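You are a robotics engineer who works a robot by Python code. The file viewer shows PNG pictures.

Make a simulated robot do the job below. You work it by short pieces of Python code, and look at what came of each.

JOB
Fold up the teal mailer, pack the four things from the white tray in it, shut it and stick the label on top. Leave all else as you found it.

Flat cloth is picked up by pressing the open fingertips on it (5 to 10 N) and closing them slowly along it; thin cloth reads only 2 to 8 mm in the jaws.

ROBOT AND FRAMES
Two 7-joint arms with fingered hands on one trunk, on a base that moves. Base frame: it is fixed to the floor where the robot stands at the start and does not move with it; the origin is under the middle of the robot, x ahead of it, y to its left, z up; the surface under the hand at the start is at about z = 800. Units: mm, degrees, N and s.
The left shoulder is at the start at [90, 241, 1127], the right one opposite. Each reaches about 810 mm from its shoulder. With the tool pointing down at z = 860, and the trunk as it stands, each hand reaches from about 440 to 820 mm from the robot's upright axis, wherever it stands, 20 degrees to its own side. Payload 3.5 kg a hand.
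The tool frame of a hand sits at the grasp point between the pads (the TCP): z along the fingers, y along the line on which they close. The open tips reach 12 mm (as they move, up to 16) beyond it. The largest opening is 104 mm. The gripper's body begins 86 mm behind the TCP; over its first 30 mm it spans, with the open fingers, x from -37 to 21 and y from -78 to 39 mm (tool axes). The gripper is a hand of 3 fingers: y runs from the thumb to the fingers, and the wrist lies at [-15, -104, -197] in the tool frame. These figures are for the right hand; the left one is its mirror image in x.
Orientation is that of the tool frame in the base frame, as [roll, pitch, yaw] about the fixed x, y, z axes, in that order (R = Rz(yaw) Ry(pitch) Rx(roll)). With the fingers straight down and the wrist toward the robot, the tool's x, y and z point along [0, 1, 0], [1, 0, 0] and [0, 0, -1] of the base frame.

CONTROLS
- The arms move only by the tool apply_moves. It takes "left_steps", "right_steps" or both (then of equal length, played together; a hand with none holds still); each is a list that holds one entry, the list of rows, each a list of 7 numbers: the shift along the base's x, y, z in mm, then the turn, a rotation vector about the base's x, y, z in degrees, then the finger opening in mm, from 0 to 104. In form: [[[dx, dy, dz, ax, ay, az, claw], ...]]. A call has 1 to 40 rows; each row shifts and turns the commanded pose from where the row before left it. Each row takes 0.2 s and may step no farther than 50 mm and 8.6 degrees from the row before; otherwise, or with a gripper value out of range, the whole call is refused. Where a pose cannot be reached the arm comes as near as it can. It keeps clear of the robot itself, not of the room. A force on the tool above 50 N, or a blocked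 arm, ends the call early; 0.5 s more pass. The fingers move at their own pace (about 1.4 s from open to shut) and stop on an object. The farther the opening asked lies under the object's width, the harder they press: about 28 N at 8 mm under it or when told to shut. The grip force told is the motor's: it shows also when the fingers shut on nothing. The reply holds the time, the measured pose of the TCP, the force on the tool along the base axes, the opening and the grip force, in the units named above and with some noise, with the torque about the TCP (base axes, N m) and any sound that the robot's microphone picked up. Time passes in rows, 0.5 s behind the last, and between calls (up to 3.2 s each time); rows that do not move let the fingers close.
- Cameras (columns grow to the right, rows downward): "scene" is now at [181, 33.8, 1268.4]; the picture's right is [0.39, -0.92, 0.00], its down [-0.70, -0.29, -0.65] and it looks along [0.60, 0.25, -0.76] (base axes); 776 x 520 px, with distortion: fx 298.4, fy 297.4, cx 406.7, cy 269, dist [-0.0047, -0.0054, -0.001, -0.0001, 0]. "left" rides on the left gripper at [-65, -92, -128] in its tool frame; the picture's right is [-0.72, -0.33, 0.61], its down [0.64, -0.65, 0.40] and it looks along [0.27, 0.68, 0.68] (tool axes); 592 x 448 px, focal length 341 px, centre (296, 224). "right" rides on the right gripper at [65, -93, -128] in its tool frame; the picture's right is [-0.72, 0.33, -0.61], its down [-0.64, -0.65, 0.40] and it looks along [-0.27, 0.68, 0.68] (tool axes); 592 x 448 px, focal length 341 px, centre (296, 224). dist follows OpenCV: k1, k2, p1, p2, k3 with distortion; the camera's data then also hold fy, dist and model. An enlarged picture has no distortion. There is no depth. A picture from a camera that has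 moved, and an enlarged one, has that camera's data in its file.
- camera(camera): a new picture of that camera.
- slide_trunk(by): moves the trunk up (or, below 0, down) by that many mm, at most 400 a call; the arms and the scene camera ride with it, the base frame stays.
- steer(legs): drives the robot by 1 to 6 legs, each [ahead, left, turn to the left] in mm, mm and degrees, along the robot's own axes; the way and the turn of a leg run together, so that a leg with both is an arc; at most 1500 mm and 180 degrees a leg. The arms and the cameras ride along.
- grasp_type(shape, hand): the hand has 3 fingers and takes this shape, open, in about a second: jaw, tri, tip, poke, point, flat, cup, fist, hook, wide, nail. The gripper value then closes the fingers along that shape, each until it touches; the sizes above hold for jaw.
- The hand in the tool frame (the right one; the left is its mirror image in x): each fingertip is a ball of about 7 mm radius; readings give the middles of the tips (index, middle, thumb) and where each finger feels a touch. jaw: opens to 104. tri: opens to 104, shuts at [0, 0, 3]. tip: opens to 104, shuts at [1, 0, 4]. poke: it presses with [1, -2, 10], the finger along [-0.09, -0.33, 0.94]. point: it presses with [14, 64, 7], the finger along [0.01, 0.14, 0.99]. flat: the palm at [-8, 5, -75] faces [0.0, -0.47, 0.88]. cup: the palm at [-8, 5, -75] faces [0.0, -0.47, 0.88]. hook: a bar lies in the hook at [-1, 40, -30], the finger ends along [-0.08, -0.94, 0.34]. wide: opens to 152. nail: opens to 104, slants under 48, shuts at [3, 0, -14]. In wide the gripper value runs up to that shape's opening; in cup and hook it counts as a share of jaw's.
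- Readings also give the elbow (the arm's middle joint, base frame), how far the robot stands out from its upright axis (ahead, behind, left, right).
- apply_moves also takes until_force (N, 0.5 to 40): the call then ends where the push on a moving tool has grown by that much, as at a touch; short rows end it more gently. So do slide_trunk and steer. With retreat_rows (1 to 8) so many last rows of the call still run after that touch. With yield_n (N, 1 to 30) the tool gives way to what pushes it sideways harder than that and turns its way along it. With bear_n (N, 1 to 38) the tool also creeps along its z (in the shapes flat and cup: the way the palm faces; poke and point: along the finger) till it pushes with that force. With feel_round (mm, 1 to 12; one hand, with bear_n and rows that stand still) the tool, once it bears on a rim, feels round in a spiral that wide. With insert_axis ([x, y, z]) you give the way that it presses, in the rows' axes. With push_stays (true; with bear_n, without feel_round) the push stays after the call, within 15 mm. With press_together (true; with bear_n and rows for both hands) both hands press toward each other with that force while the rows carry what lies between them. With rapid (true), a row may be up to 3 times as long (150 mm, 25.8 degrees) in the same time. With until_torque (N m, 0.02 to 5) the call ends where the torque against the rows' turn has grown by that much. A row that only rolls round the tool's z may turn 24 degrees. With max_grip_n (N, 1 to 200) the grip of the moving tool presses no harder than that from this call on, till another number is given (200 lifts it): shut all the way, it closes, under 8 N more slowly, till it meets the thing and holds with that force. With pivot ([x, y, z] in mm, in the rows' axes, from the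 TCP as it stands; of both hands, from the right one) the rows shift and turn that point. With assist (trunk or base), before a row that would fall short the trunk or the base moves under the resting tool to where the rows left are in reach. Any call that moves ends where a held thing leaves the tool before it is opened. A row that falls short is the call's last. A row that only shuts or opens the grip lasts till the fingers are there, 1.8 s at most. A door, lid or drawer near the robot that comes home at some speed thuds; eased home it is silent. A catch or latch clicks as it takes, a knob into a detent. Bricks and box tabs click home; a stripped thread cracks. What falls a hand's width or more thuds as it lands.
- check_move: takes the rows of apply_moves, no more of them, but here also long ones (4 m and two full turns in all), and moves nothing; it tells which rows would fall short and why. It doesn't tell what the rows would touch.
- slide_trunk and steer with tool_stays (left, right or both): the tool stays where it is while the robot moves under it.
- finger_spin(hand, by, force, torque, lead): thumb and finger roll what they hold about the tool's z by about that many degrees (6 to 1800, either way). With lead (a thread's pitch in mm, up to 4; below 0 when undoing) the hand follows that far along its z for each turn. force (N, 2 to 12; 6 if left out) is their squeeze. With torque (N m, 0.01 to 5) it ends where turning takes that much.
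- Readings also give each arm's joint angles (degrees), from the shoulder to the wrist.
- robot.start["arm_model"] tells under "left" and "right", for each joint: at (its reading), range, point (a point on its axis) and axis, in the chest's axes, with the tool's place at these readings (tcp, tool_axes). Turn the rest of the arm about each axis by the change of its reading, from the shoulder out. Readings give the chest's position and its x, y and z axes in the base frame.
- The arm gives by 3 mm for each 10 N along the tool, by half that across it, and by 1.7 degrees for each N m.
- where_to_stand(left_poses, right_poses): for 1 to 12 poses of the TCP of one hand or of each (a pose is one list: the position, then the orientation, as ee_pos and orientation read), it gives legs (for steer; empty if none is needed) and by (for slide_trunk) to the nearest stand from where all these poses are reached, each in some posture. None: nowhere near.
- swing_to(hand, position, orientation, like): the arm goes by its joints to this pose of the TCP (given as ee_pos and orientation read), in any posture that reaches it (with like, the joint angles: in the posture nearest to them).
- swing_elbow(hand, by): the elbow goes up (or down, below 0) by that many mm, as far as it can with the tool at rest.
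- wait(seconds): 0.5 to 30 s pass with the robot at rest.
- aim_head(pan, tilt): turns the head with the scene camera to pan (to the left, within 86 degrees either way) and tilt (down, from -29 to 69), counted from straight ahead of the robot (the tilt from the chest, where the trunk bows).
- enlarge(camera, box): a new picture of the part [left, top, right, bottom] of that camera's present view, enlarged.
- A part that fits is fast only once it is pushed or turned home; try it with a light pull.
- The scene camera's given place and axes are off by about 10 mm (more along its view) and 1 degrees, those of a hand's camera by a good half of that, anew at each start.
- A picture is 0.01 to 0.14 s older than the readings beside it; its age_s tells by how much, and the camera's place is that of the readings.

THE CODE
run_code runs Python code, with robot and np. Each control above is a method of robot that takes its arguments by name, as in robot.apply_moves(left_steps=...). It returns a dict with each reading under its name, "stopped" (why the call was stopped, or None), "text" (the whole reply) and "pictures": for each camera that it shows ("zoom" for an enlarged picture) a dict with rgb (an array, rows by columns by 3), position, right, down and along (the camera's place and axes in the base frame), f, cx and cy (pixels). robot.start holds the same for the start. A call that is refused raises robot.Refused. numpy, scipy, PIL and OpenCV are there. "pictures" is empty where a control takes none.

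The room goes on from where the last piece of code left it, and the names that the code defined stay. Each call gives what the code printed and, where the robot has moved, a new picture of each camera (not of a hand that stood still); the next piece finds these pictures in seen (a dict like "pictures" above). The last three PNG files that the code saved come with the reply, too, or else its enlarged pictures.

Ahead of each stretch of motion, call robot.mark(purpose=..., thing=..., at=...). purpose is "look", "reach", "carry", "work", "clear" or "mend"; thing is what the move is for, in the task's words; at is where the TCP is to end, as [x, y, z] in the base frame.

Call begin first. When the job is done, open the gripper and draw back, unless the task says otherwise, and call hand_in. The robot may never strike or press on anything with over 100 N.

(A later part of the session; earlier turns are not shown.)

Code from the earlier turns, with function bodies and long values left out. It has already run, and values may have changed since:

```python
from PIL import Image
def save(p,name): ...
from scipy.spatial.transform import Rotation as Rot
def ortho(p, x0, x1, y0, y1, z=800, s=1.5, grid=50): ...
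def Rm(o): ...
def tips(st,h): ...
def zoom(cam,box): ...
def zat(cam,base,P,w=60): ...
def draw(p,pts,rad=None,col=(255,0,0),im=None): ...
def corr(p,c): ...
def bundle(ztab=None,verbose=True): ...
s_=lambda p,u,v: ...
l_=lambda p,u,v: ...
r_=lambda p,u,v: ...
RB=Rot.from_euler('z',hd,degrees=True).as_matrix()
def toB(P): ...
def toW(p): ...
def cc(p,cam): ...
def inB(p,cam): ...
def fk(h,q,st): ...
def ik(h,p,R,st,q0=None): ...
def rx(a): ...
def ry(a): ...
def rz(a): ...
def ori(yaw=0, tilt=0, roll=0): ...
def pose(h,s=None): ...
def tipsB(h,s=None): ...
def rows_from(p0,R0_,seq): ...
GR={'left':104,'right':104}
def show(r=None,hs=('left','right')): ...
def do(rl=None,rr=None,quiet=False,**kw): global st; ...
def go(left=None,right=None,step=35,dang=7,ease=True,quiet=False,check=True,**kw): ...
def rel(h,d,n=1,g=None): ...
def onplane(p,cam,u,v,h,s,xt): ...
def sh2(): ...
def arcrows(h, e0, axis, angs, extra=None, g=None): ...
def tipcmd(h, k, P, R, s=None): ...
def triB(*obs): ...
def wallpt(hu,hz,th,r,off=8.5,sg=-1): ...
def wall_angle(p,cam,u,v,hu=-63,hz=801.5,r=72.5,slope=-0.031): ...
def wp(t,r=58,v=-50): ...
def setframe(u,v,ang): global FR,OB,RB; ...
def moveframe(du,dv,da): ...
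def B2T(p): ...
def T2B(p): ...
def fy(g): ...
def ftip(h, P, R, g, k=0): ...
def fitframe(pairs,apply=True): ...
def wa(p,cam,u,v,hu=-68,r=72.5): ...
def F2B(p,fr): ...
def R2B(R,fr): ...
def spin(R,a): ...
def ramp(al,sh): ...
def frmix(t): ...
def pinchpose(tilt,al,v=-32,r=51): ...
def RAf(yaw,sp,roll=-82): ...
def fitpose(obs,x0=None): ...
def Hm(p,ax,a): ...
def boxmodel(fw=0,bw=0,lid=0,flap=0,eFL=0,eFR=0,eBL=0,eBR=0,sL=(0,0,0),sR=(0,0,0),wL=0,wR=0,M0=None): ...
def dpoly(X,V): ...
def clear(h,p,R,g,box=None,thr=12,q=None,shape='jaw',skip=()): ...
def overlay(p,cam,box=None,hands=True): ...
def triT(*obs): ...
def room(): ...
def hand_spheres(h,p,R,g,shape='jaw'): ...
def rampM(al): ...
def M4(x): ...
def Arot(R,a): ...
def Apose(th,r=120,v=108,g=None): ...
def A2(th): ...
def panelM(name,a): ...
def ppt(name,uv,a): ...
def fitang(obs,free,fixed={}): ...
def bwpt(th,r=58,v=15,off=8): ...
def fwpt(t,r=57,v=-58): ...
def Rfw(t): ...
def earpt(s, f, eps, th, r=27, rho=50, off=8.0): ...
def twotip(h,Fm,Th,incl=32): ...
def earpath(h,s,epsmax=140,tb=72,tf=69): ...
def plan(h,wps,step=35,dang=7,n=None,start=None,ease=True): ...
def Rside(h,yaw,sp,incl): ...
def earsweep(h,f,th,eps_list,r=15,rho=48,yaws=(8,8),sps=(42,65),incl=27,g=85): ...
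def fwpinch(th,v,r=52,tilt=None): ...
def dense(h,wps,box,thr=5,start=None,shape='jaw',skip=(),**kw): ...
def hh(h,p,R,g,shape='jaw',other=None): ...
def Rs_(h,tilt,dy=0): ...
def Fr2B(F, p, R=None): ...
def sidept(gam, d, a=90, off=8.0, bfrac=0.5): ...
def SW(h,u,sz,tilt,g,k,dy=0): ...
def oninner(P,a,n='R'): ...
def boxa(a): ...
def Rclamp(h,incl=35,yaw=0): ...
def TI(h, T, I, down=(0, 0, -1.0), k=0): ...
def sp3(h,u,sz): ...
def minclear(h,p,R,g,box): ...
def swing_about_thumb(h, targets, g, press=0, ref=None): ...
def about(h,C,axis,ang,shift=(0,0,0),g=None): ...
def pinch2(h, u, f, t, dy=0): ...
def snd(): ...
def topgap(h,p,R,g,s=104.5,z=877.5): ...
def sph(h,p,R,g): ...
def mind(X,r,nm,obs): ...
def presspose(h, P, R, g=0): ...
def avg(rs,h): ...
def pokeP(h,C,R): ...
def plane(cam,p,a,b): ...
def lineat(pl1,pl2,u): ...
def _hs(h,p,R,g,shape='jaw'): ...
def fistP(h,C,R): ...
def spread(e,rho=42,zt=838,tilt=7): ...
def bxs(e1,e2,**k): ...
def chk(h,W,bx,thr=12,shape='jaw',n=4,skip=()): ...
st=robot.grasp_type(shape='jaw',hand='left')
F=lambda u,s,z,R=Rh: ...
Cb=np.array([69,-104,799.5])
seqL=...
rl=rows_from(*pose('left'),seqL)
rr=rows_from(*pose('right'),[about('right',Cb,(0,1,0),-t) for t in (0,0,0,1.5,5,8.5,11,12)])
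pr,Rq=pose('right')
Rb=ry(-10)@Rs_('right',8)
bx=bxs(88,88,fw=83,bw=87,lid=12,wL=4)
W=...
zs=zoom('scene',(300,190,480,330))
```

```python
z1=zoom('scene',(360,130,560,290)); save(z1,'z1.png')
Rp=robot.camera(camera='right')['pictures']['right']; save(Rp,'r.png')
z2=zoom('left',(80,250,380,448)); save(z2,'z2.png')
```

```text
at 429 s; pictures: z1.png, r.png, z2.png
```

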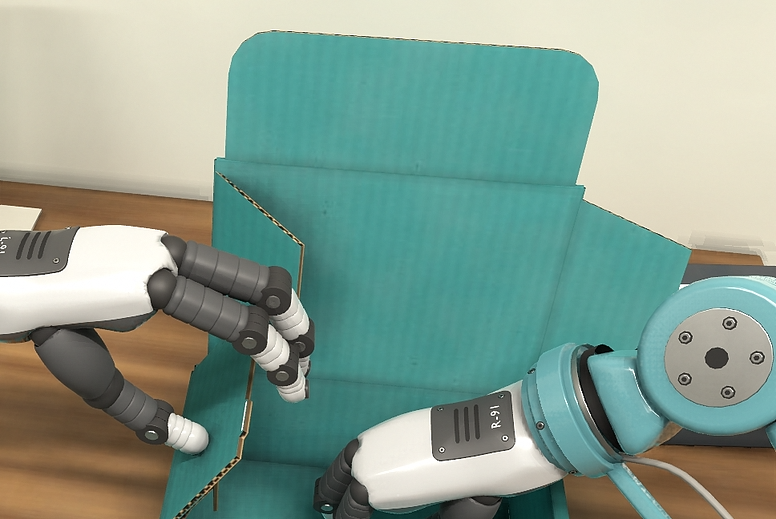

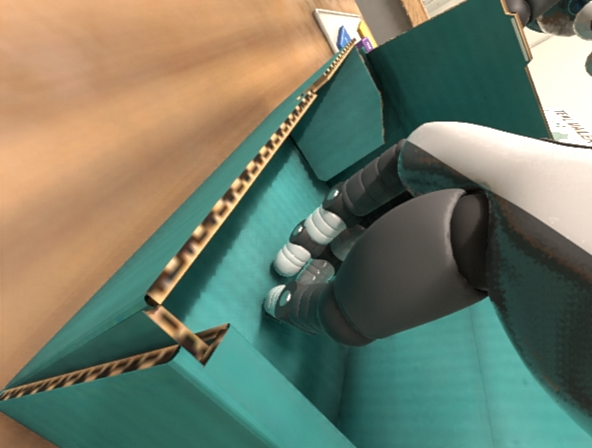

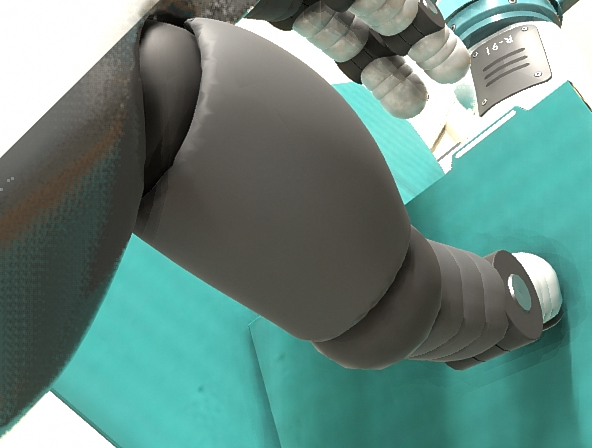

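```python
Lp=seen['left']
a=fitang([('lid',(269,98),('scene',z1,215,158)),('lid',(269,-98),('scene',z1,585,186)),('wingL',(239,162),('scene',z1,304,244)),('wingR',(239,-162),('scene',z1,690,248)),
 ('innerL',(-60.5,260),('scene',zs,480,300)),('innerL',(-60.5,260),('left',Lp,370,262)),('sideL',(-68,182),('scene',zs,381,403)),('front',(-140,106),('scene',zs,385,413)),('base',(-68,106),('scene',zs,384,489)),('sideL',(68,182),('left',z2,250,325)),('innerL',(-60.5,260),('right',Rp,497,-3))],
 dict(du=0,dv=0,lid=0,wL=120,wR=0,sL=88,tL=20,iL=20,fw=83),dict(bw=86))
b_=boxa(dict(a,bw=86,sR=90,tR=88,iR=92,eFL=90,eBL=90)); print(b_['wingL'].round(0)); print(b_['innerL'].round(0)); print(b_['lid'].round(0))
Image.fromarray(overlay(z1,'scene',b_,False)).save('o.png')
```

```text
{'du': 1.6, 'dv': -3.4, 'lid': -9.6, 'wL': 144.3, 'wR': 3.8, 'sL': 88.4, 'tL': 34.6, 'iL': -0.4, 'fw': 85.9} res [ 1.8  2.8  0.3  1.1  0.4  3.8  0.6  1.8  5.4 88.3  0.5]
[[ 75.  95. 875.]
 [ 67.  82. 880.]
 [ 60.  68. 893.]
 [ 55.  55. 913.]
 [ 52.  43. 937.]
 [ 62.  43. 978.]
 [104.  95. 992.]]
[[-62. 104. 880.]
 [ 66. 104. 880.]
 [ 62.  65. 940.]
 [-59.  65. 940.]]
[[  75. -101.  873.]
 [ 105. -101.  998.]
 [ 105.   95.  998.]
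 [  75.   95.  873.]]
at 429 s; pictures: o.png
```

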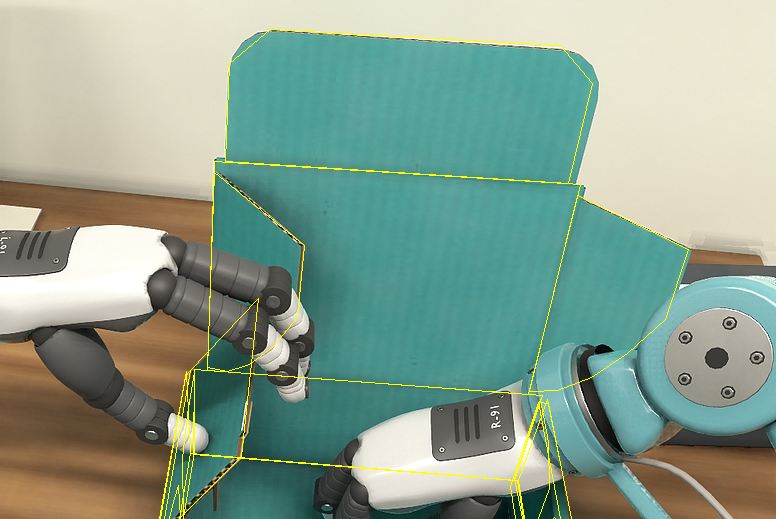

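```python
a=fitang([('lid',(269,98),('scene',z1,215,158)),('lid',(269,-98),('scene',z1,585,186)),('wingL',(239,162),('scene',z1,304,244)),
 ('innerL',(-60.5,260),('scene',zs,480,300)),('innerL',(-60.5,260),('left',Lp,370,262)),('sideL',(-68,182),('scene',zs,381,403)),('front',(-140,106),('scene',zs,385,413)),('base',(-68,106),('scene',zs,384,489)),('innerL',(-60.5,260),('right',Rp,497,-3))],
 dict(du=0,dv=0,lid=0,wL=120,sL=88,tL=20,iL=20),dict(bw=86,fw=84))
W=[SW('left',u,sidept(g_,d,91,off=8.5,bfrac=0.6),t,g,2) for u,g_,d,t,g in [(-29,140,39,42,46),(-29,152,34,36,36),(-29,164,29,28,24)]]
for w in W: print(w[0],hh('left',*w))
robot.mark(purpose='work',thing='teal mailer: fold the left inner wall over',at=[float(x) for x in toW(W[-1][0])])
go(left=W,step=8,dang=4,until_force=10); show(st,['right'])
z1=zoom('scene',(360,130,560,290)); save(z1,'z1.png'); Rp=robot.camera(camera='right')['pictures']['right']; save(Rp,'r.png')
```

```text
{'du': 1.8, 'dv': -2.6, 'lid': -9.2, 'wL': 145.6, 'sL': 88.9, 'tL': 34.2, 'iL': -0.4} res [2.3 3.4 0.2 0.5 3.9 0.7 2.1 4.5 0.3]
[-29.   58.4 934.1] (29, 'mid0', 'palm0')
[-29.   58.  920.3] (20, 'mid0', 'palm0')
[-29.   60.9 906.8] (18, 'mid1', 'palm0')
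STOPPED: stopped in row 7 (left hand): the held thing left the tool; the commanded pose is now the measured one
left tcp [-26.3  57.4 906.9] z [-0.01, -0.48, -0.88] y [0.0, -0.88, 0.48] F [-0.9 -0.7  2.3] w 24.7 g 0.1 tips [[-32.0, 38.8, 912.8], [-15.6, 39.5, 912.8], [-26.3, 76.7, 891.4]]
  > left_touch: [-, -, [-4.8, -27.0, 12.6]]
  > right_touch: [-, -, [6.4, -14.0, 12.0]]
  > left joints allow a turn about the tool's z of: [140.0, -20.0]
  > stopped in row 7 (left hand): the held thing left the tool; the commanded pose is now the measured one
STOPPED: stopped in row 7 (left hand): the held thing left the tool; the commanded pose is now the measured one
right tcp [ -8.1 -19.3 818.6] z [0.19, 0.13, -0.97] y [-0.02, 0.99, 0.13] F [ 1.3 -0.9  1.9] w 6.1 g 0.1 tips [[-13.2, -8.7, 814.7], [3.5, -8.6, 818.4], [-9.1, -30.1, 813.9]]
  > left_touch: [-, -, [-4.8, -27.0, 12.6]]
  > right_touch: [-, -, [6.4, -14.0, 12.0]]
  > left joints allow a turn about the tool's z of: [140.0, -20.0]
  > stopped in row 7 (left hand): the held thing left the tool; the commanded pose is now the measured one
at 432 s; pictures: scene, left, z1.png, r.png
```

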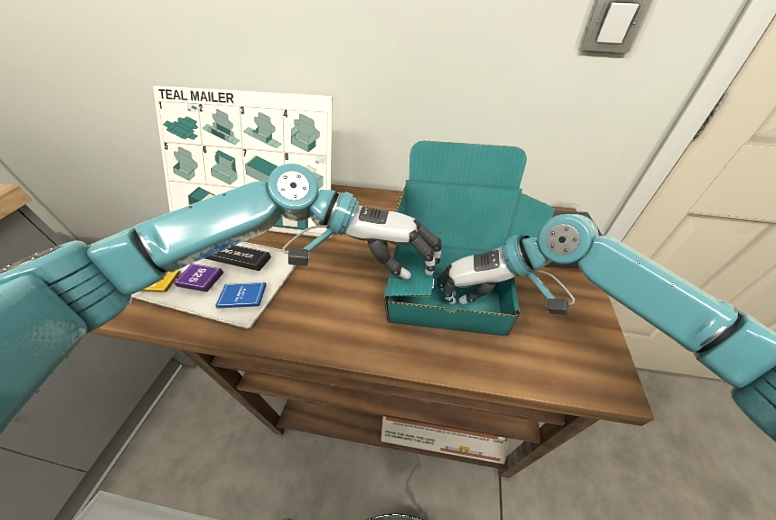

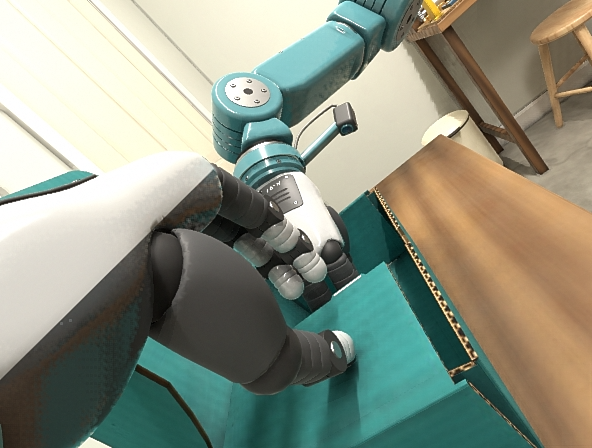

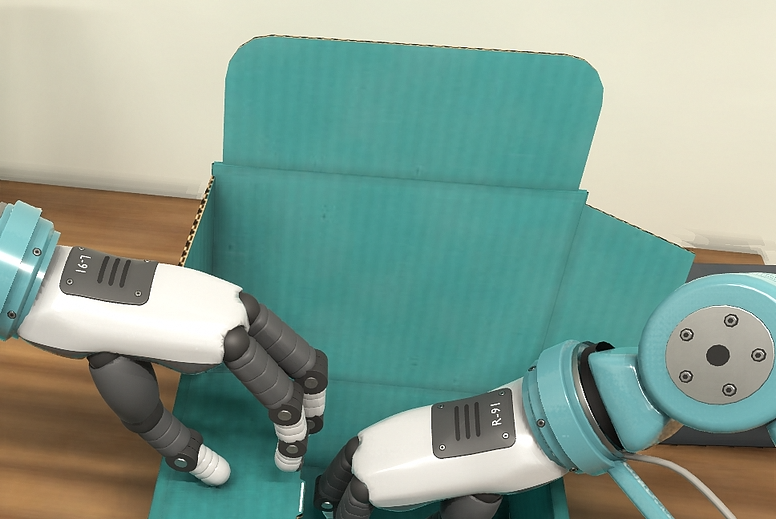

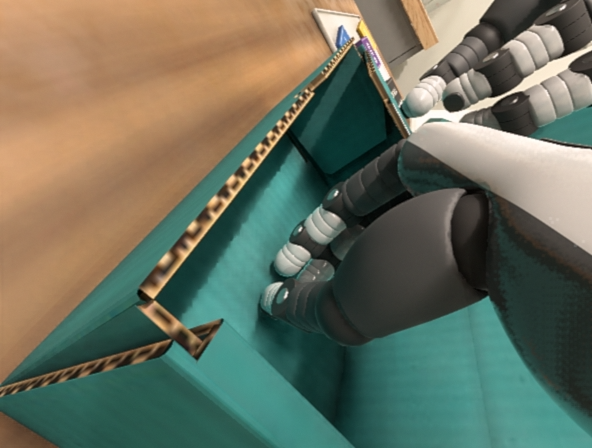

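```python
Lp=seen['left']; zs=zoom('scene',(360,255,480,345)); save(zs,'zs.png'); z2=zoom('left',(370,250,530,400)); save(z2,'z2.png'); z3=zoom('right',(335,20,435,150)); save(z3,'z3.png')
```

```text
at 432 s; pictures: zs.png, z2.png, z3.png
```

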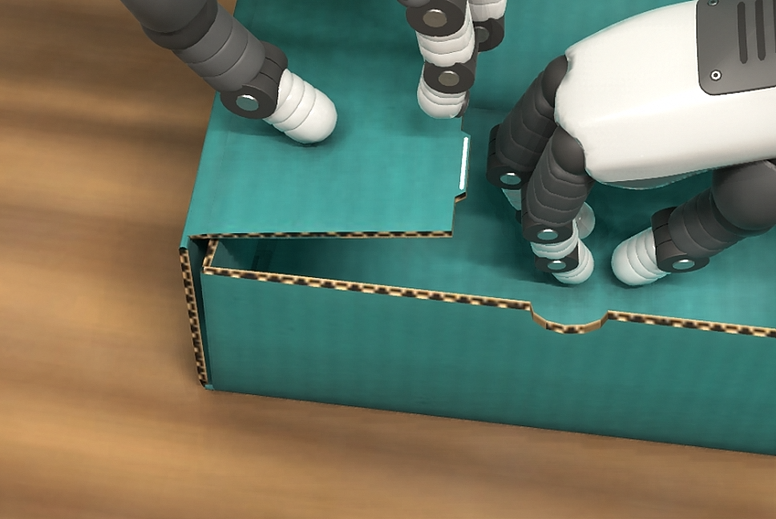

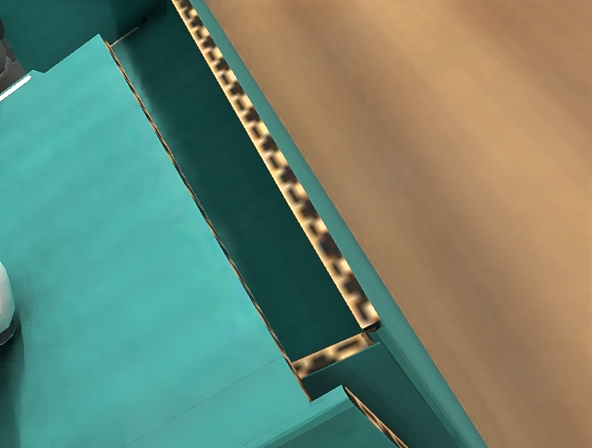

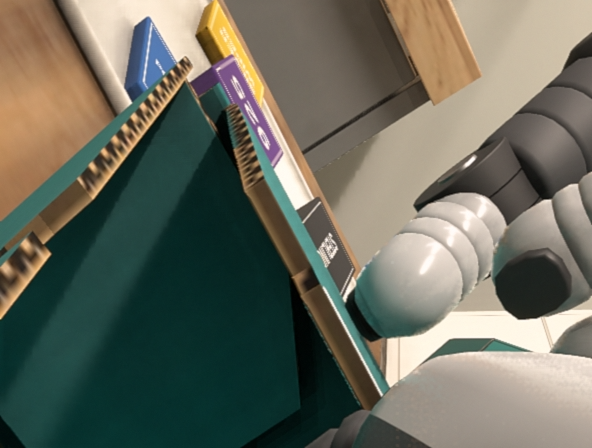

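```python
for n,o in (('innerCorner',(('left',z2,104,38),('scene',zs,452,234),('right',z3,250,188))),('H1front',(('left',z2,345,390),('scene',zs,183,247))),('frontTop',(('left',z2,373,326),('scene',zs,205,270),('right',z3,187,63))),('H2',(('left',z2,288,358),('scene',zs,215,235)))):
    print(n,*triB(*o))
a=fitang([('innerL',(-60.5,260),('left',z2,104,38)),('innerL',(-60.5,260),('scene',zs,452,234)),('innerL',(-60.5,260),('right',z3,250,188)),('sideL',(-68,182),('left',z2,345,390)),('sideL',(-68,182),('scene',zs,183,247)),('front',(-140,106),('left',z2,373,326)),('front',(-140,106),('scene',zs,205,270)),('base',(-68,107),('scene',zs,206,388)),('innerL',(-64,188),('left',z2,288,358))],dict(du=0,dv=0,sL=88,tL=60,iL=20,fw=84))
```

```text
innerCorner [-62.1  34.4 886.6] [1.8, 1.2, 1.7]
H1front [-68.1 111.8 879.2] [0.8, 0.8]
frontTop [-73.5 103.9 874.6] [1.5, 1.4, 1.4]
H2 [-63.3 103.5 879. ] [0.2, 0.2]
{'du': 0.2, 'dv': -0.6, 'sL': 89.0, 'tL': 31.1, 'iL': 54.6, 'fw': 86.6} res [2.9 1.5 2.3 1.7 4.5 4.6 0.3 2.6 1.9]
at 432 s; pictures: none, as the robot has not moved
```

```python
def P2(u,f,t,roll=0):
    L=np.hypot(t[0]-f[0],t[1]-f[1]); g=float(max(L-15.2,0)); tilt=np.degrees(np.arctan2(f[1]-t[1],t[0]-f[0]))+1.0
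    R=ry(-roll)@Rs_('left',tilt); return (ftip('left',(u,t[0],t[1]),R,g,2),R,g)
W=[P2(-27,(47,899),(77,891.3)),P2(-27,(49,893),(77,891.3)),P2(-28,(50,888.5),(79,892.5)),P2(-29,(51,887),(100,893)),P2(-30,(52,884),(123,889),2),P2(-31,(52,874),(123,870),4),P2(-32,(53,862),(121.5,853),6)]
for w,gm in zip(W,(174,174,177,179,182,191,204)):
    b_=bxs(88,88,fw=85,bw=86,lid=-8,wL=88,sL=88,tL=80,iL=gm-168); print(w[0],round(w[2]),hh('left',*w),clear('left',*w,b_,8))
```

```text
[-27.   62.5 898.1] 16 (12, 'mid2', 'palm0') {'innerL:thumb0': 4}
[-27.   62.9 895.1] 13 (3, 'mid2', 'palm0') {'innerL:idx0': 3, 'innerL:mid0': 2, 'innerL:thumb0': 4}
[-28.   63.8 893.4] 14 (-4, 'mid2', 'palm0') {'innerL:idx0': 1, 'innerL:mid0': 1, 'innerL:thumb0': 7}
[-29.   74.9 893.1] 34 (3, 'mid2', 'palm0') {'innerL:idx0': 2, 'innerL:mid0': 2}
[-30.   87.  889.8] 56 (13, 'mid2', 'palm0') {'innerL:idx0': 2, 'innerL:mid0': 2}
[-31.4  87.4 875.3] 56 (17, 'mid2', 'palm0') {'eFL:thumb0': 7, 'sideL:thumb0': 4, 'stripL:thumb0': 4, 'innerL:idx0': 0, 'innerL:mid0': 1}
[-32.8  87.4 860.8] 54 (20, 'mid1', 'mid2') {'eFL:thumb0': 6, 'sideL:thumb0': 3, 'innerL:idx0': 0, 'innerL:mid0': 1}
at 432 s; pictures: none, as the robot has not moved
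```

```python
pr,Rq=pose('right')
WR=[(pr+[0,-4,22],Rq,6),(pr+[-6,-22,70],Rq,6),(pr+[-10,-48,100],Rq,6)]
print(dense('right',WR,bxs(88,88,fw=85,bw=86,lid=-8,wL=88,sL=88,tL=80,iL=6),thr=10,skip=('base','table')))
rr=plan('right',WR,25,7); n0=len(rr)
rl=plan('left',W,9,4); z7=[0,0,0,0,0,0]
rl=[z7+[GR['left']]]*2+rl; rr=rr+[z7+[6]]*(len(rl)-n0); print(n0,len(rl))
robot.mark(purpose='work',thing='teal mailer: fold the left inner wall down',at=[float(x) for x in toW(W[-1][0])])
print(robot.check_move(left_steps=[rl],right_steps=[rr])['text'][:40])
do(rl,rr,max_grip_n=10); snd()
zs=zoom('scene',(360,255,480,345)); save(zs,'zs.png')
```

```text
{'innerL:mid': (9, [-8.0, -24.0, 842.0])}
6 22
every row is in reach
left fingertips at
left tcp [-32.7  88.  859.6] z [0.11, -0.15, -0.98] y [-0.02, -0.99, 0.15] F [-0.6 -1.1  3.2] w 53.8 g 0.1 tips [[-38.9, 53.8, 860.5], [-22.3, 53.1, 862.1], [-31.3, 121.4, 851.8]]
right tcp [-17.8 -67.  915.7] z [0.18, 0.13, -0.97] y [-0.02, 0.99, 0.13] F [-0.3  1.2 -0.4] w 6.6 g 0.1 tips [[-22.9, -56.4, 911.9], [-6.2, -56.3, 915.5], [-17.2, -77.6, 910.8]]
  > left_touch: [[-5.9, 30.1, 7.9], [7.5, 33.8, 12.6], -]
  > left joints allow a turn about the tool's z of: [150.0, -180.0]
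  > right joints allow a turn about the tool's z of: [190.0, -140.0]
SOUND: []
at 437 s; pictures: scene, right, left, zs.png
```

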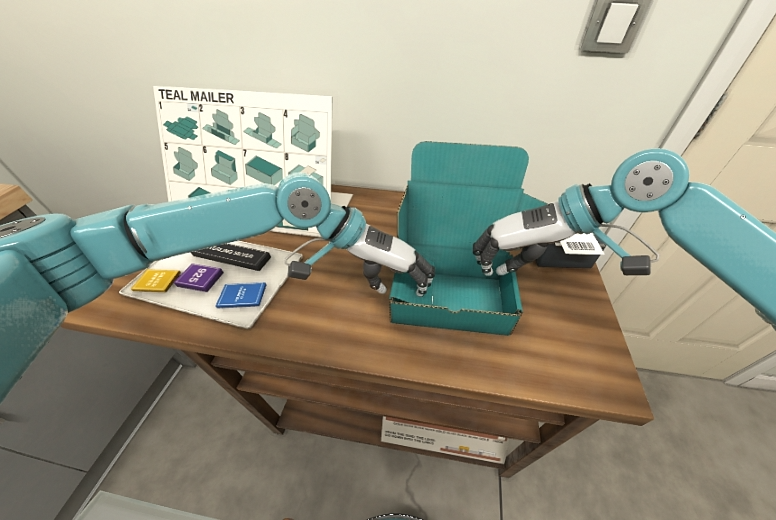

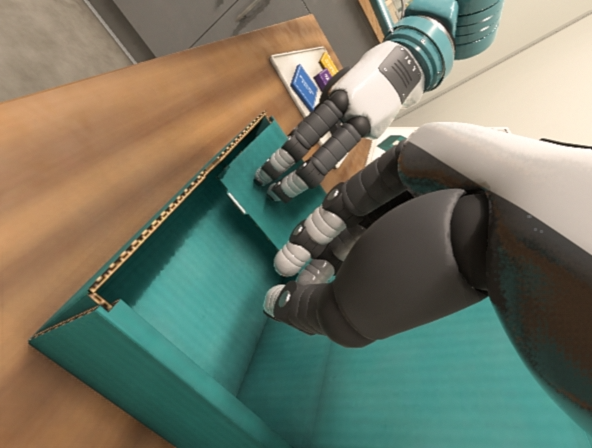

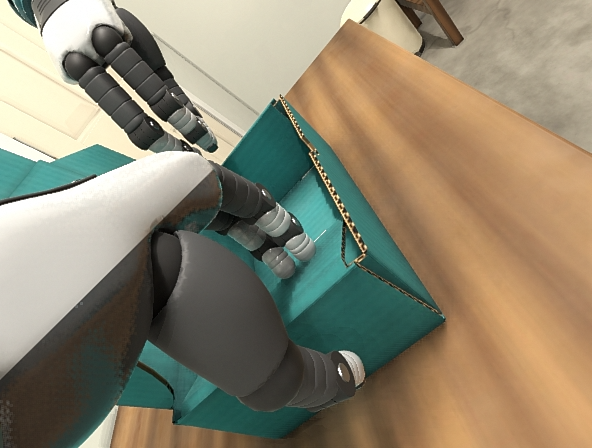

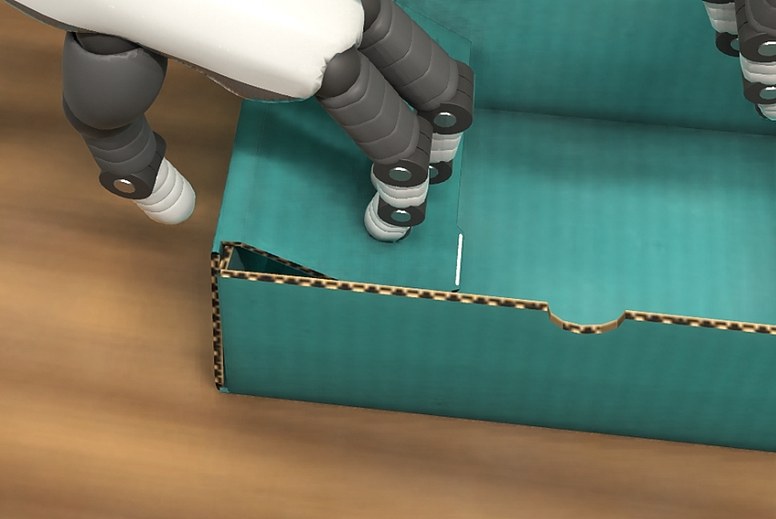

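```python
Lp=seen['left']; Rp=seen['right']; z2=zoom('left',(315,205,405,285)); save(z2,'z2.png')
a=fitang([('innerL',(-60.5,260),('right',Rp,220,179)),('sideL',(-68,182),('left',Lp,356,262)),('sideL',(-68,182),('scene',zs,215,253)),('front',(-140,106),('left',Lp,366,254)),('front',(-140,106),('scene',zs,225,272)),('front',(-140,106),('right',Rp,265,114)),('base',(-68,108),('scene',zs,222,391)),('base',(-68,108),('left',Lp,444,319)),('base',(-68,-108),('right',Rp,29,343)),('front',(-140,-106),('right',Rp,90,291)),('sideL',(68,182),('left',Lp,175,422))],dict(du=0,dv=-3,yaw=0,sL=89,iL=30,fw=84),dict(tL=85))
```

```text
{'du': -0.7, 'dv': -7.8, 'yaw': -1.4, 'sL': 90.2, 'iL': 32.0, 'fw': 84.5} res [0.2 2.2 1.9 1.4 0.7 1.5 1.3 1.  0.4 2.2 3.3]
at 437 s; pictures: z2.png
```

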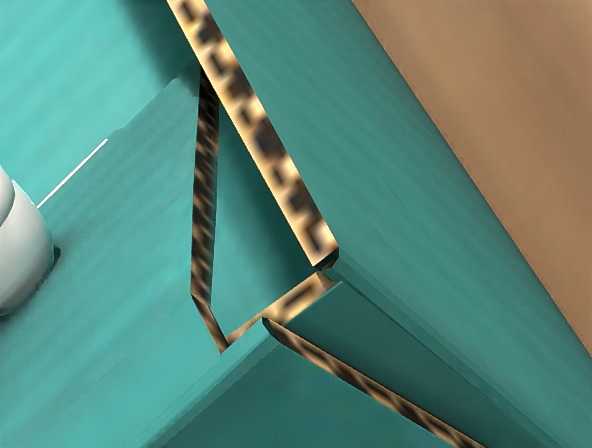

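```python
moveframe(a['du'],a['dv'],a['yaw']); print(tipsB('left'))
W=[P2(-35,(61,851.3),(120.5,842),8),P2(-36,(66.7,837.8),(118.5,830),10),P2(-37,(77,826.8),(117.5,821),11)]
for w,gm in zip(W,(220,235,250)):
    b_=bxs(88,88,fw=84.5,bw=86,lid=-8,wL=88,sL=90,tL=85,iL=gm-175); print(w[0],round(w[2]),clear('left',*w,b_,8))
robot.mark(purpose='work',thing='teal mailer: fold the left inner wall down',at=[float(x) for x in toW(W[-1][0])])
go(left=W,step=7,dang=4,until_force=15,max_grip_n=10); snd()
z2=zoom('left',(300,130,460,290)); save(z2,'z2.png'); z3=zoom('right',(190,100,350,260)); save(z3,'z3.png')
```

```text
frame [-32.7 -28.8   2.1]
[[-39.7  60.6 860.5]
 [-23.1  60.4 862.1]
 [-33.8 128.4 851.8]]
[-36.1  91.  849.8] 45 {'eFL:thumb0': 5, 'sideL:thumb0': 4, 'innerL:idx0': 0, 'innerL:mid0': 1}
[-37.2  92.8 837. ] 37 {'eFL:thumb0': 3, 'sideL:thumb0': 2, 'innerL:idx0': -1, 'innerL:mid0': 1}
[-38.1  97.4 826.9] 26 {'eFL:thumb0': 2, 'sideL:thumb0': 1, 'innerL:idx0': -1, 'innerL:mid0': 0}
left tcp [-38.1  99.9 828.7] z [0.19, -0.16, -0.97] y [-0.03, -0.99, 0.16] F [-0.1  1.5  1.7] w 31.3 g 10.4 tips [[-44.0, 79.5, 827.9], [-27.4, 79.7, 831.0], [-37.1, 117.9, 824.8]]
  > left_touch: [[-6.6, 13.2, 4.1], -, [-0.2, -12.0, 1.8]]
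  > left joints allow a turn about the tool's z of: [160.0, -130.0]
SOUND: []
at 439 s; pictures: scene, left, z2.png, z3.png
```

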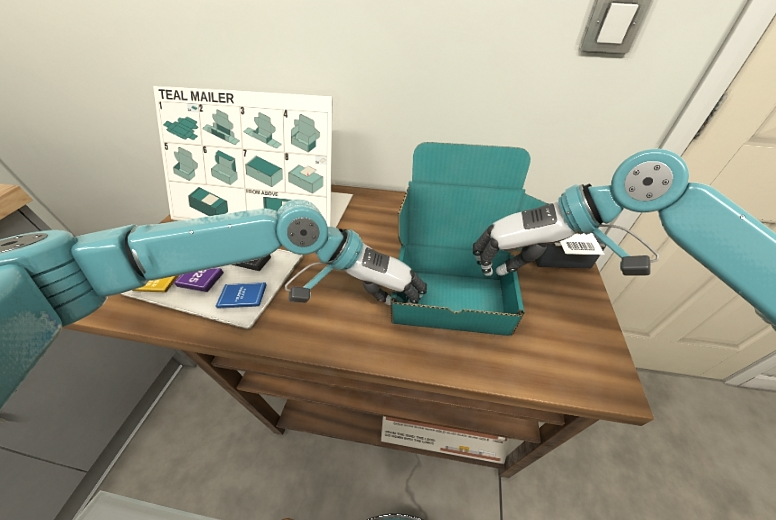

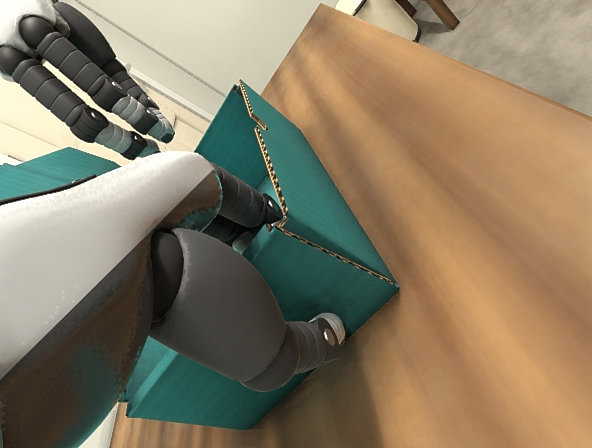

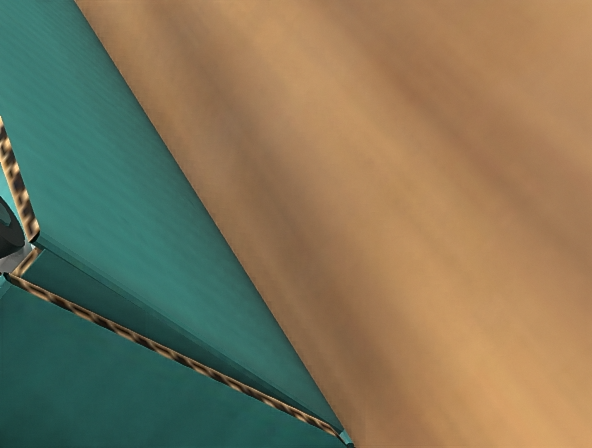

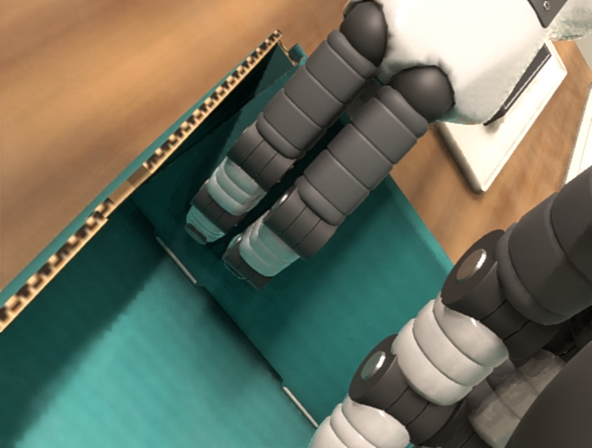

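```python
Lp=seen['left']; z4=zoom('left',(250,200,320,253)); save(z4,'z4.png'); z5=zoom('right',(215,170,295,260)); save(z5,'z5.png'); zs=zoom('scene',(370,270,450,335)); save(zs,'zs.png')
a=fitang([('sideL',(-68,182),('left',Lp,278,228)),('front',(-140,106),('left',Lp,286,217)),('base',(-68,108),('left',Lp,399,288)),('sideL',(68,182),('left',Lp,127,416)),('base',(64,108),('left',Lp,252,429)),('front',(-140,-106),('left',Lp,240,81)),('front',(-140,106),('right',z3,279,35)),('sideL',(-68,182),('right',z3,297,47)),('innerL',(-47,262),('right',z3,158,240)),('innerL',(22,262),('right',z3,284,389))],dict(du=0,dv=0,yaw=0,sL=89,iL=70,tL=85,fw=84))
```

```text
{'du': 0.2, 'dv': -3.7, 'yaw': 0.9, 'sL': 91.0, 'iL': 94.0, 'tL': 68.5, 'fw': 83.8} res [1.  2.7 0.8 3.9 2.3 2.8 1.  2.  0.2 0.2]
at 439 s; pictures: z4.png, z5.png, zs.png
```

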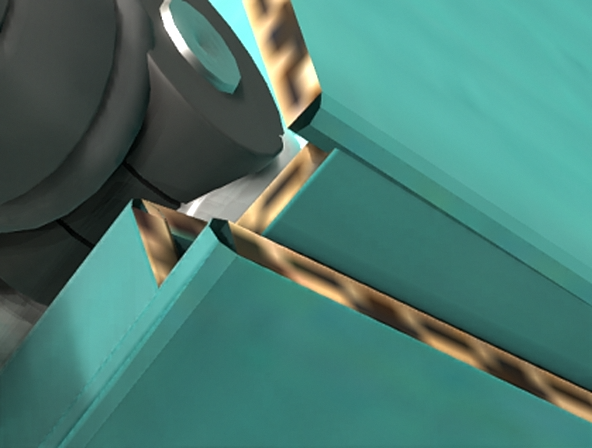

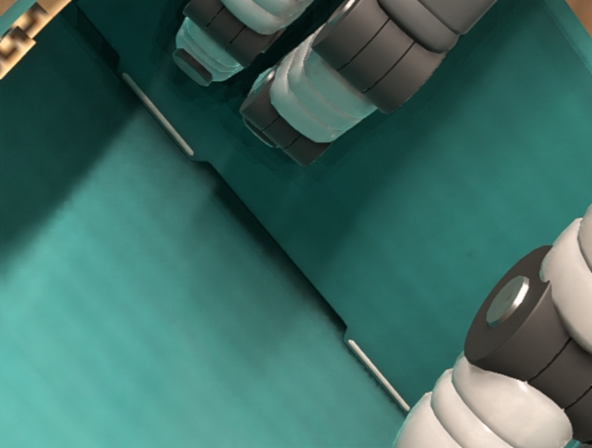

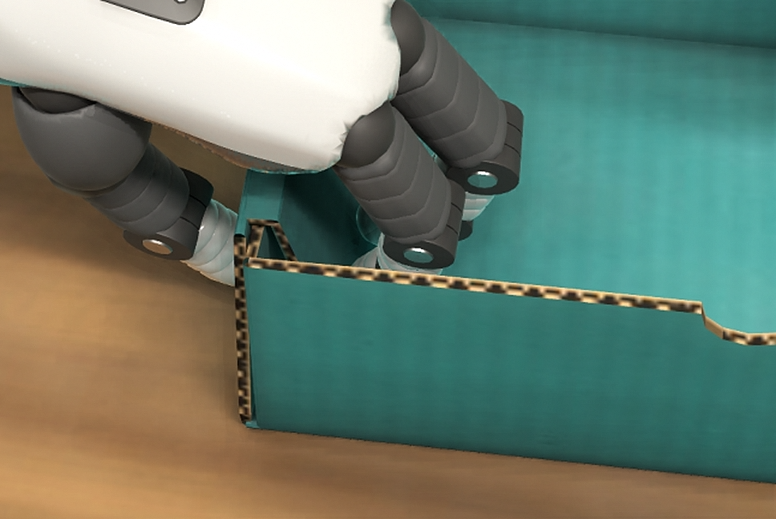

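```python
pl,Rl=pose('left')
W=[P2(-37,(86,823),(118,819),12),P2(-37,(94,820),(118,817),12)]
W=[(p,R,g) for (p,R,_),g in zip(W,(15,6))]
go(left=W,step=3,dang=3,max_grip_n=12); snd()
z5=zoom('right',(215,150,315,260)); save(z5,'z5.png'); z4=zoom('left',(240,180,340,256)); save(z4,'z4.png')
```

```text
left tcp [-37.8 100.6 825.3] z [0.21, -0.15, -0.97] y [-0.03, -0.99, 0.15] F [-1.1 -3.1 13.2] w 25.1 g 11.7 tips [[-43.7, 82.7, 823.7], [-26.7, 82.7, 827.3], [-38.1, 114.6, 822.4]]
  > left_touch: [[-6.5, 13.9, 4.1], [11.7, 13.3, 3.1], [0.3, -7.9, 1.4]]
  > left joints allow a turn about the tool's z of: [160.0, -130.0]
SOUND: []
at 441 s; pictures: scene, left, z5.png, z4.png
```

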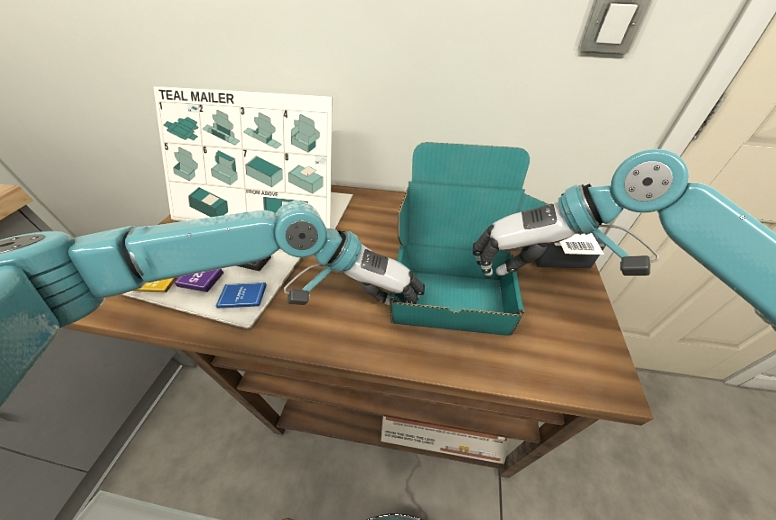

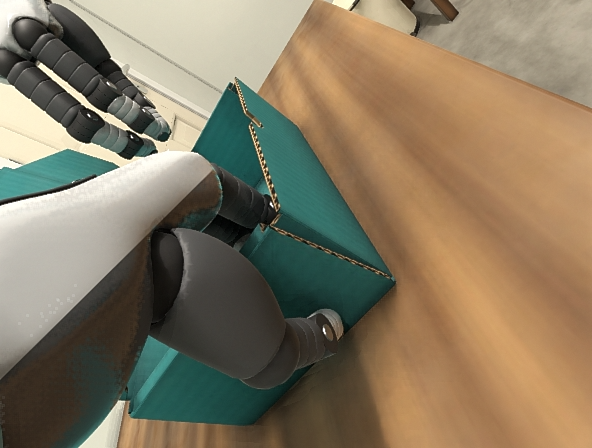

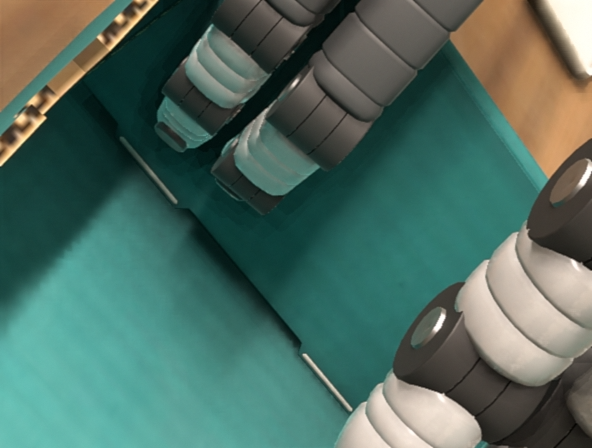

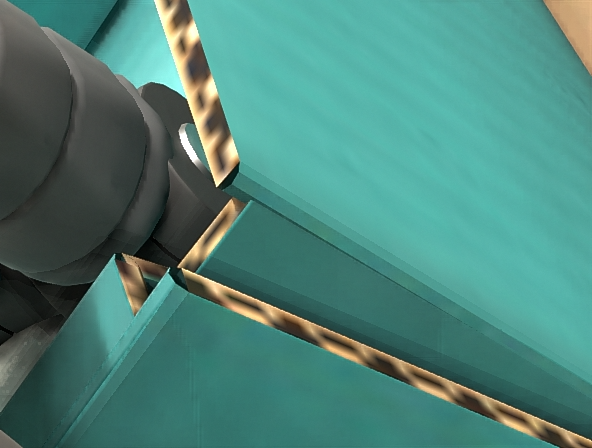

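```python
def rot_rows(h,d,rv,n,g): return [[float(x) for x in np.r_[RB@np.array(d,float)/n,RB@np.array(rv,float)/n,g]] for _ in range(n)]
# for the left hand at yaw -90, more tilt = rotation about -u
print(np.degrees(Rot.from_matrix(Rs_('left',16)@Rs_('left',8).T).as_rotvec()))
do(rot_rows('left',(0,-2.5,4.5),(-2,0,0),2,6)+rot_rows('left',(0,1.5,1.5),(-6,0,0),3,6)+rel('left',(0,0,0),2,6),None,max_grip_n=16); snd()
z5=zoom('right',(215,150,315,260)); save(z5,'z5.png'); z4=zoom('left',(240,180,340,256)); save(z4,'z4.png')
```

```text
[-8. -0.  0.]
left tcp [-36.8 104.2 826.1] z [0.2, -0.27, -0.94] y [-0.03, -0.96, 0.27] F [-0.2  1.7  3.4] w 17.2 g 15.9 tips [[-42.6, 91.9, 825.9], [-27.1, 93.1, 828.7], [-37.6, 113.6, 823.1]]
  > left_mean force: [-0.74, 0.97, 3.37]
  > left_touch: [[-6.2, 7.0, 0.8], [10.8, 5.9, 1.2], [-0.9, -5.3, 2.4]]
  > right_mean force: [-0.53, -0.05, -0.05]
  > left joints allow a turn about the tool's z of: [160.0, -10.0]
SOUND: []
at 442 s; pictures: scene, left, z5.png, z4.png
```

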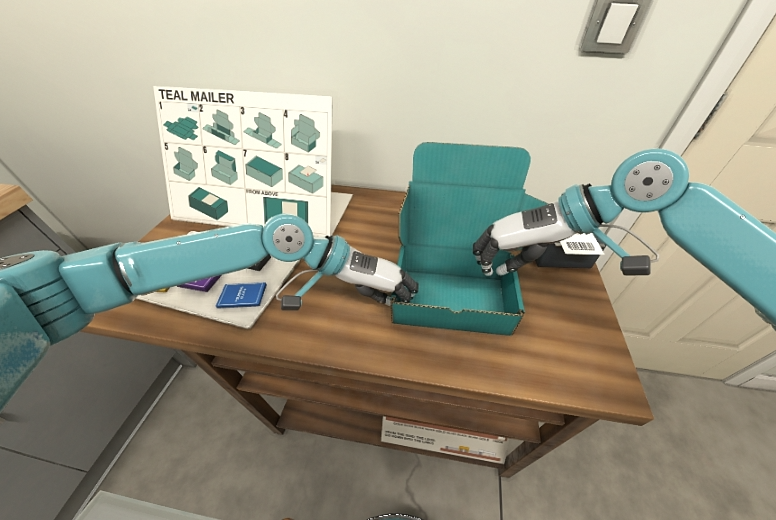

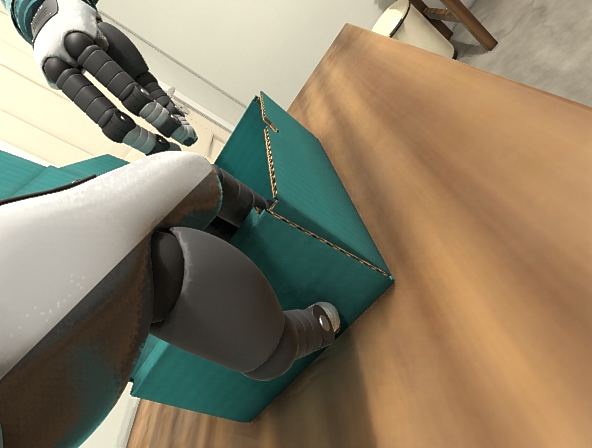

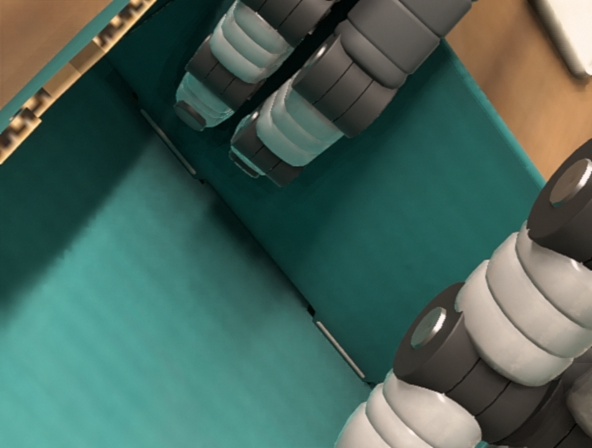

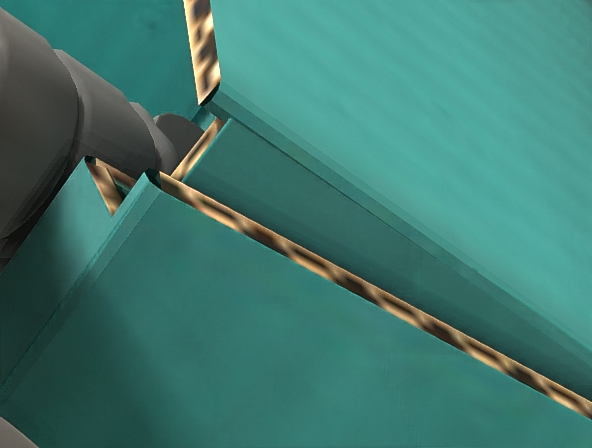

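```python
z5=zoom('right',(272,222,312,258)); z6=zoom('right',(228,170,268,206)); Image.fromarray(np.hstack([z6['rgb'],z5['rgb']]).astype('uint8')).save('m.png'); zs=zoom('scene',(370,270,450,335)); save(zs,'zs.png')
```

```text
at 442 s; pictures: m.png, zs.png
```

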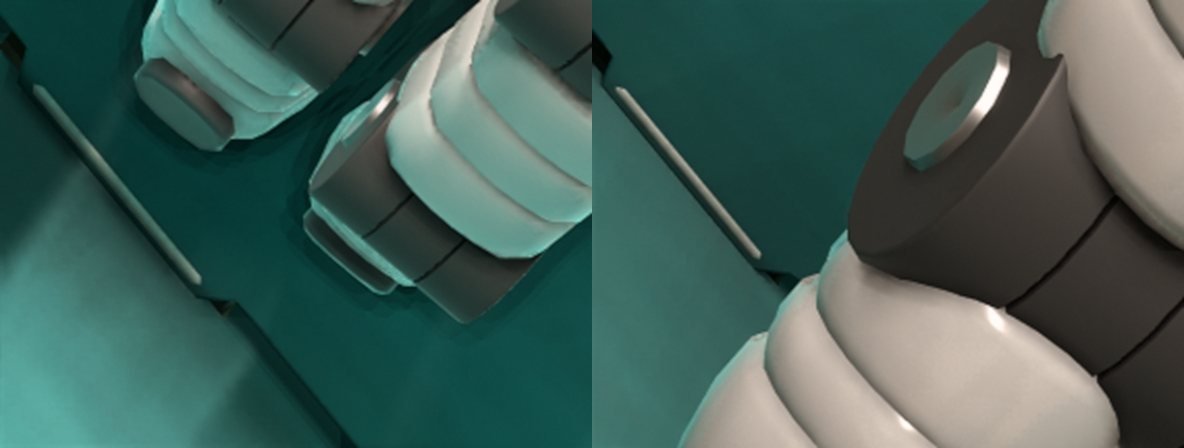

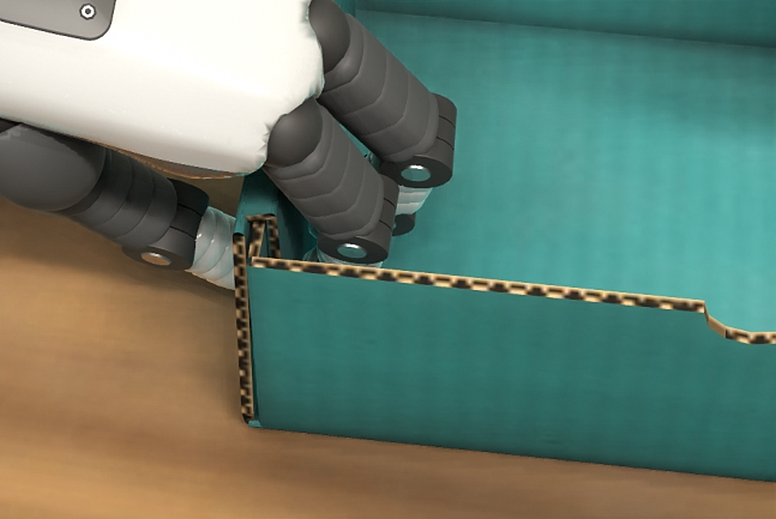

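```python
robot.mark(purpose='work',thing='teal mailer: left inner wall tabs into their slots',at=[float(x) for x in toW(np.array([-37,104,823.]))])
do(rot_rows('left',(0,0.5,-9),(10,0,0),5,6)+rel('left',(0,0,0),2,6),None,max_grip_n=18); snd()
z5=zoom('right',(272,222,312,258)); z6=zoom('right',(228,170,268,206)); Image.fromarray(np.hstack([z6['rgb'],z5['rgb']]).astype('uint8')).save('m.png'); zs=zoom('scene',(370,270,450,335)); save(zs,'zs.png')
```

```text
left tcp [-37.7 104.1 823.7] z [0.21, -0.11, -0.97] y [-0.02, -0.99, 0.11] F [-0.1  1.6 14.4] w 14.2 g 18.2 tips [[-41.8, 93.5, 821.6], [-26.6, 93.8, 826.6], [-37.8, 113.4, 821.6]]
  > left_mean force: [0.59, 2.55, 15.1]
  > left_touch: [[-4.9, 5.2, 2.0], [10.8, 5.5, 0.4], [0.5, -4.2, 1.3]]
  > right_mean force: [0.16, 0.28, -0.12]
  > left joints allow a turn about the tool's z of: [160.0, -130.0]
SOUND: []
at 444 s; pictures: scene, left, m.png, zs.png
```

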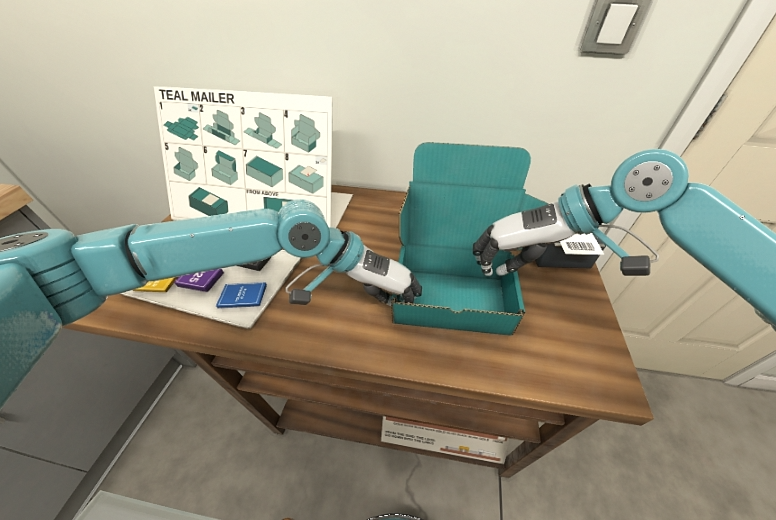

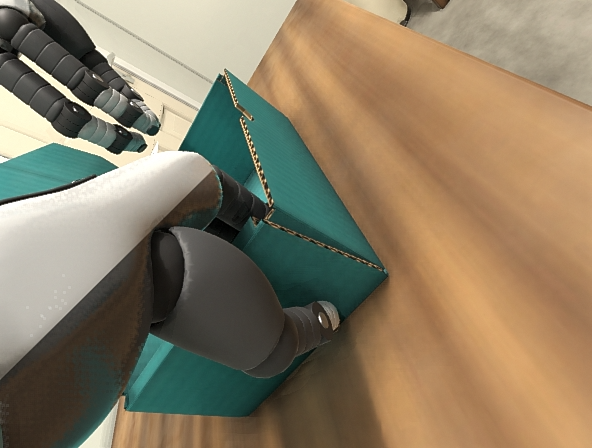

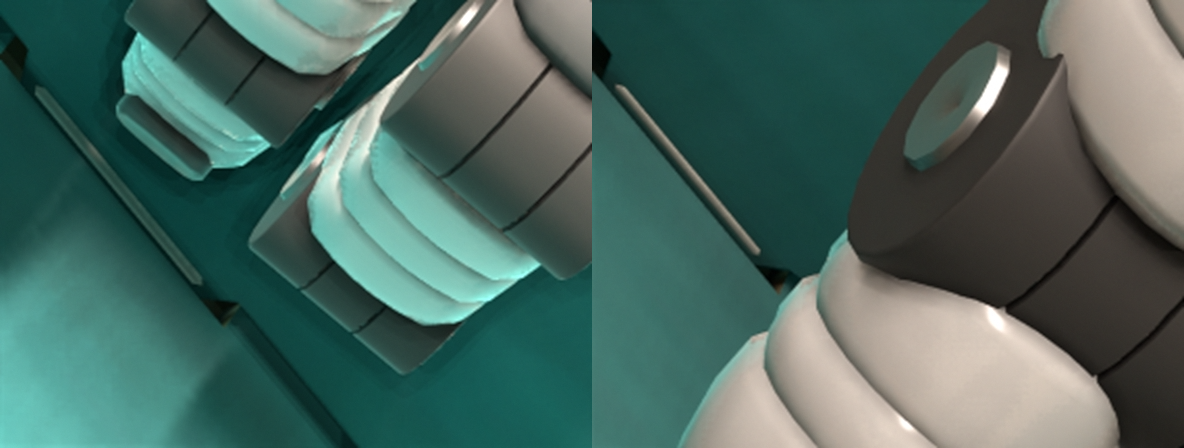

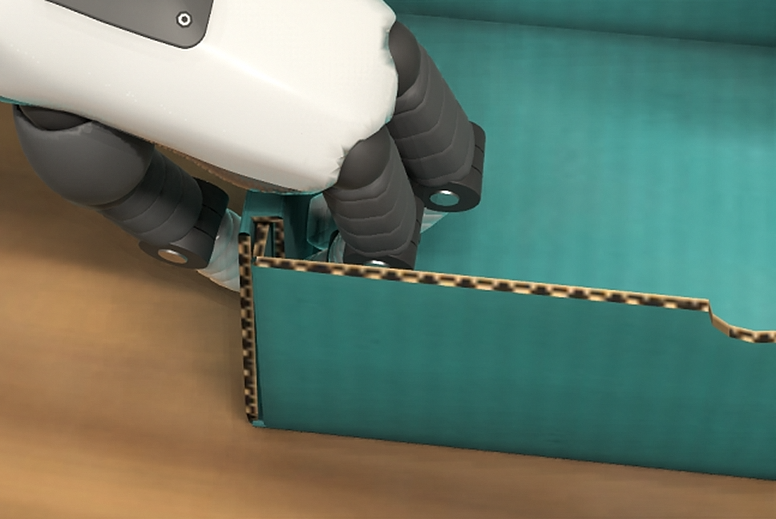

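```python
z1=zoom('scene',(360,130,560,340)); save(z1,'z1.png'); Lp=seen['left']; Rp=robot.camera(camera='right')['pictures']['right']; save(Rp,'r.png')
```

```text
at 444 s; pictures: z1.png, r.png
```

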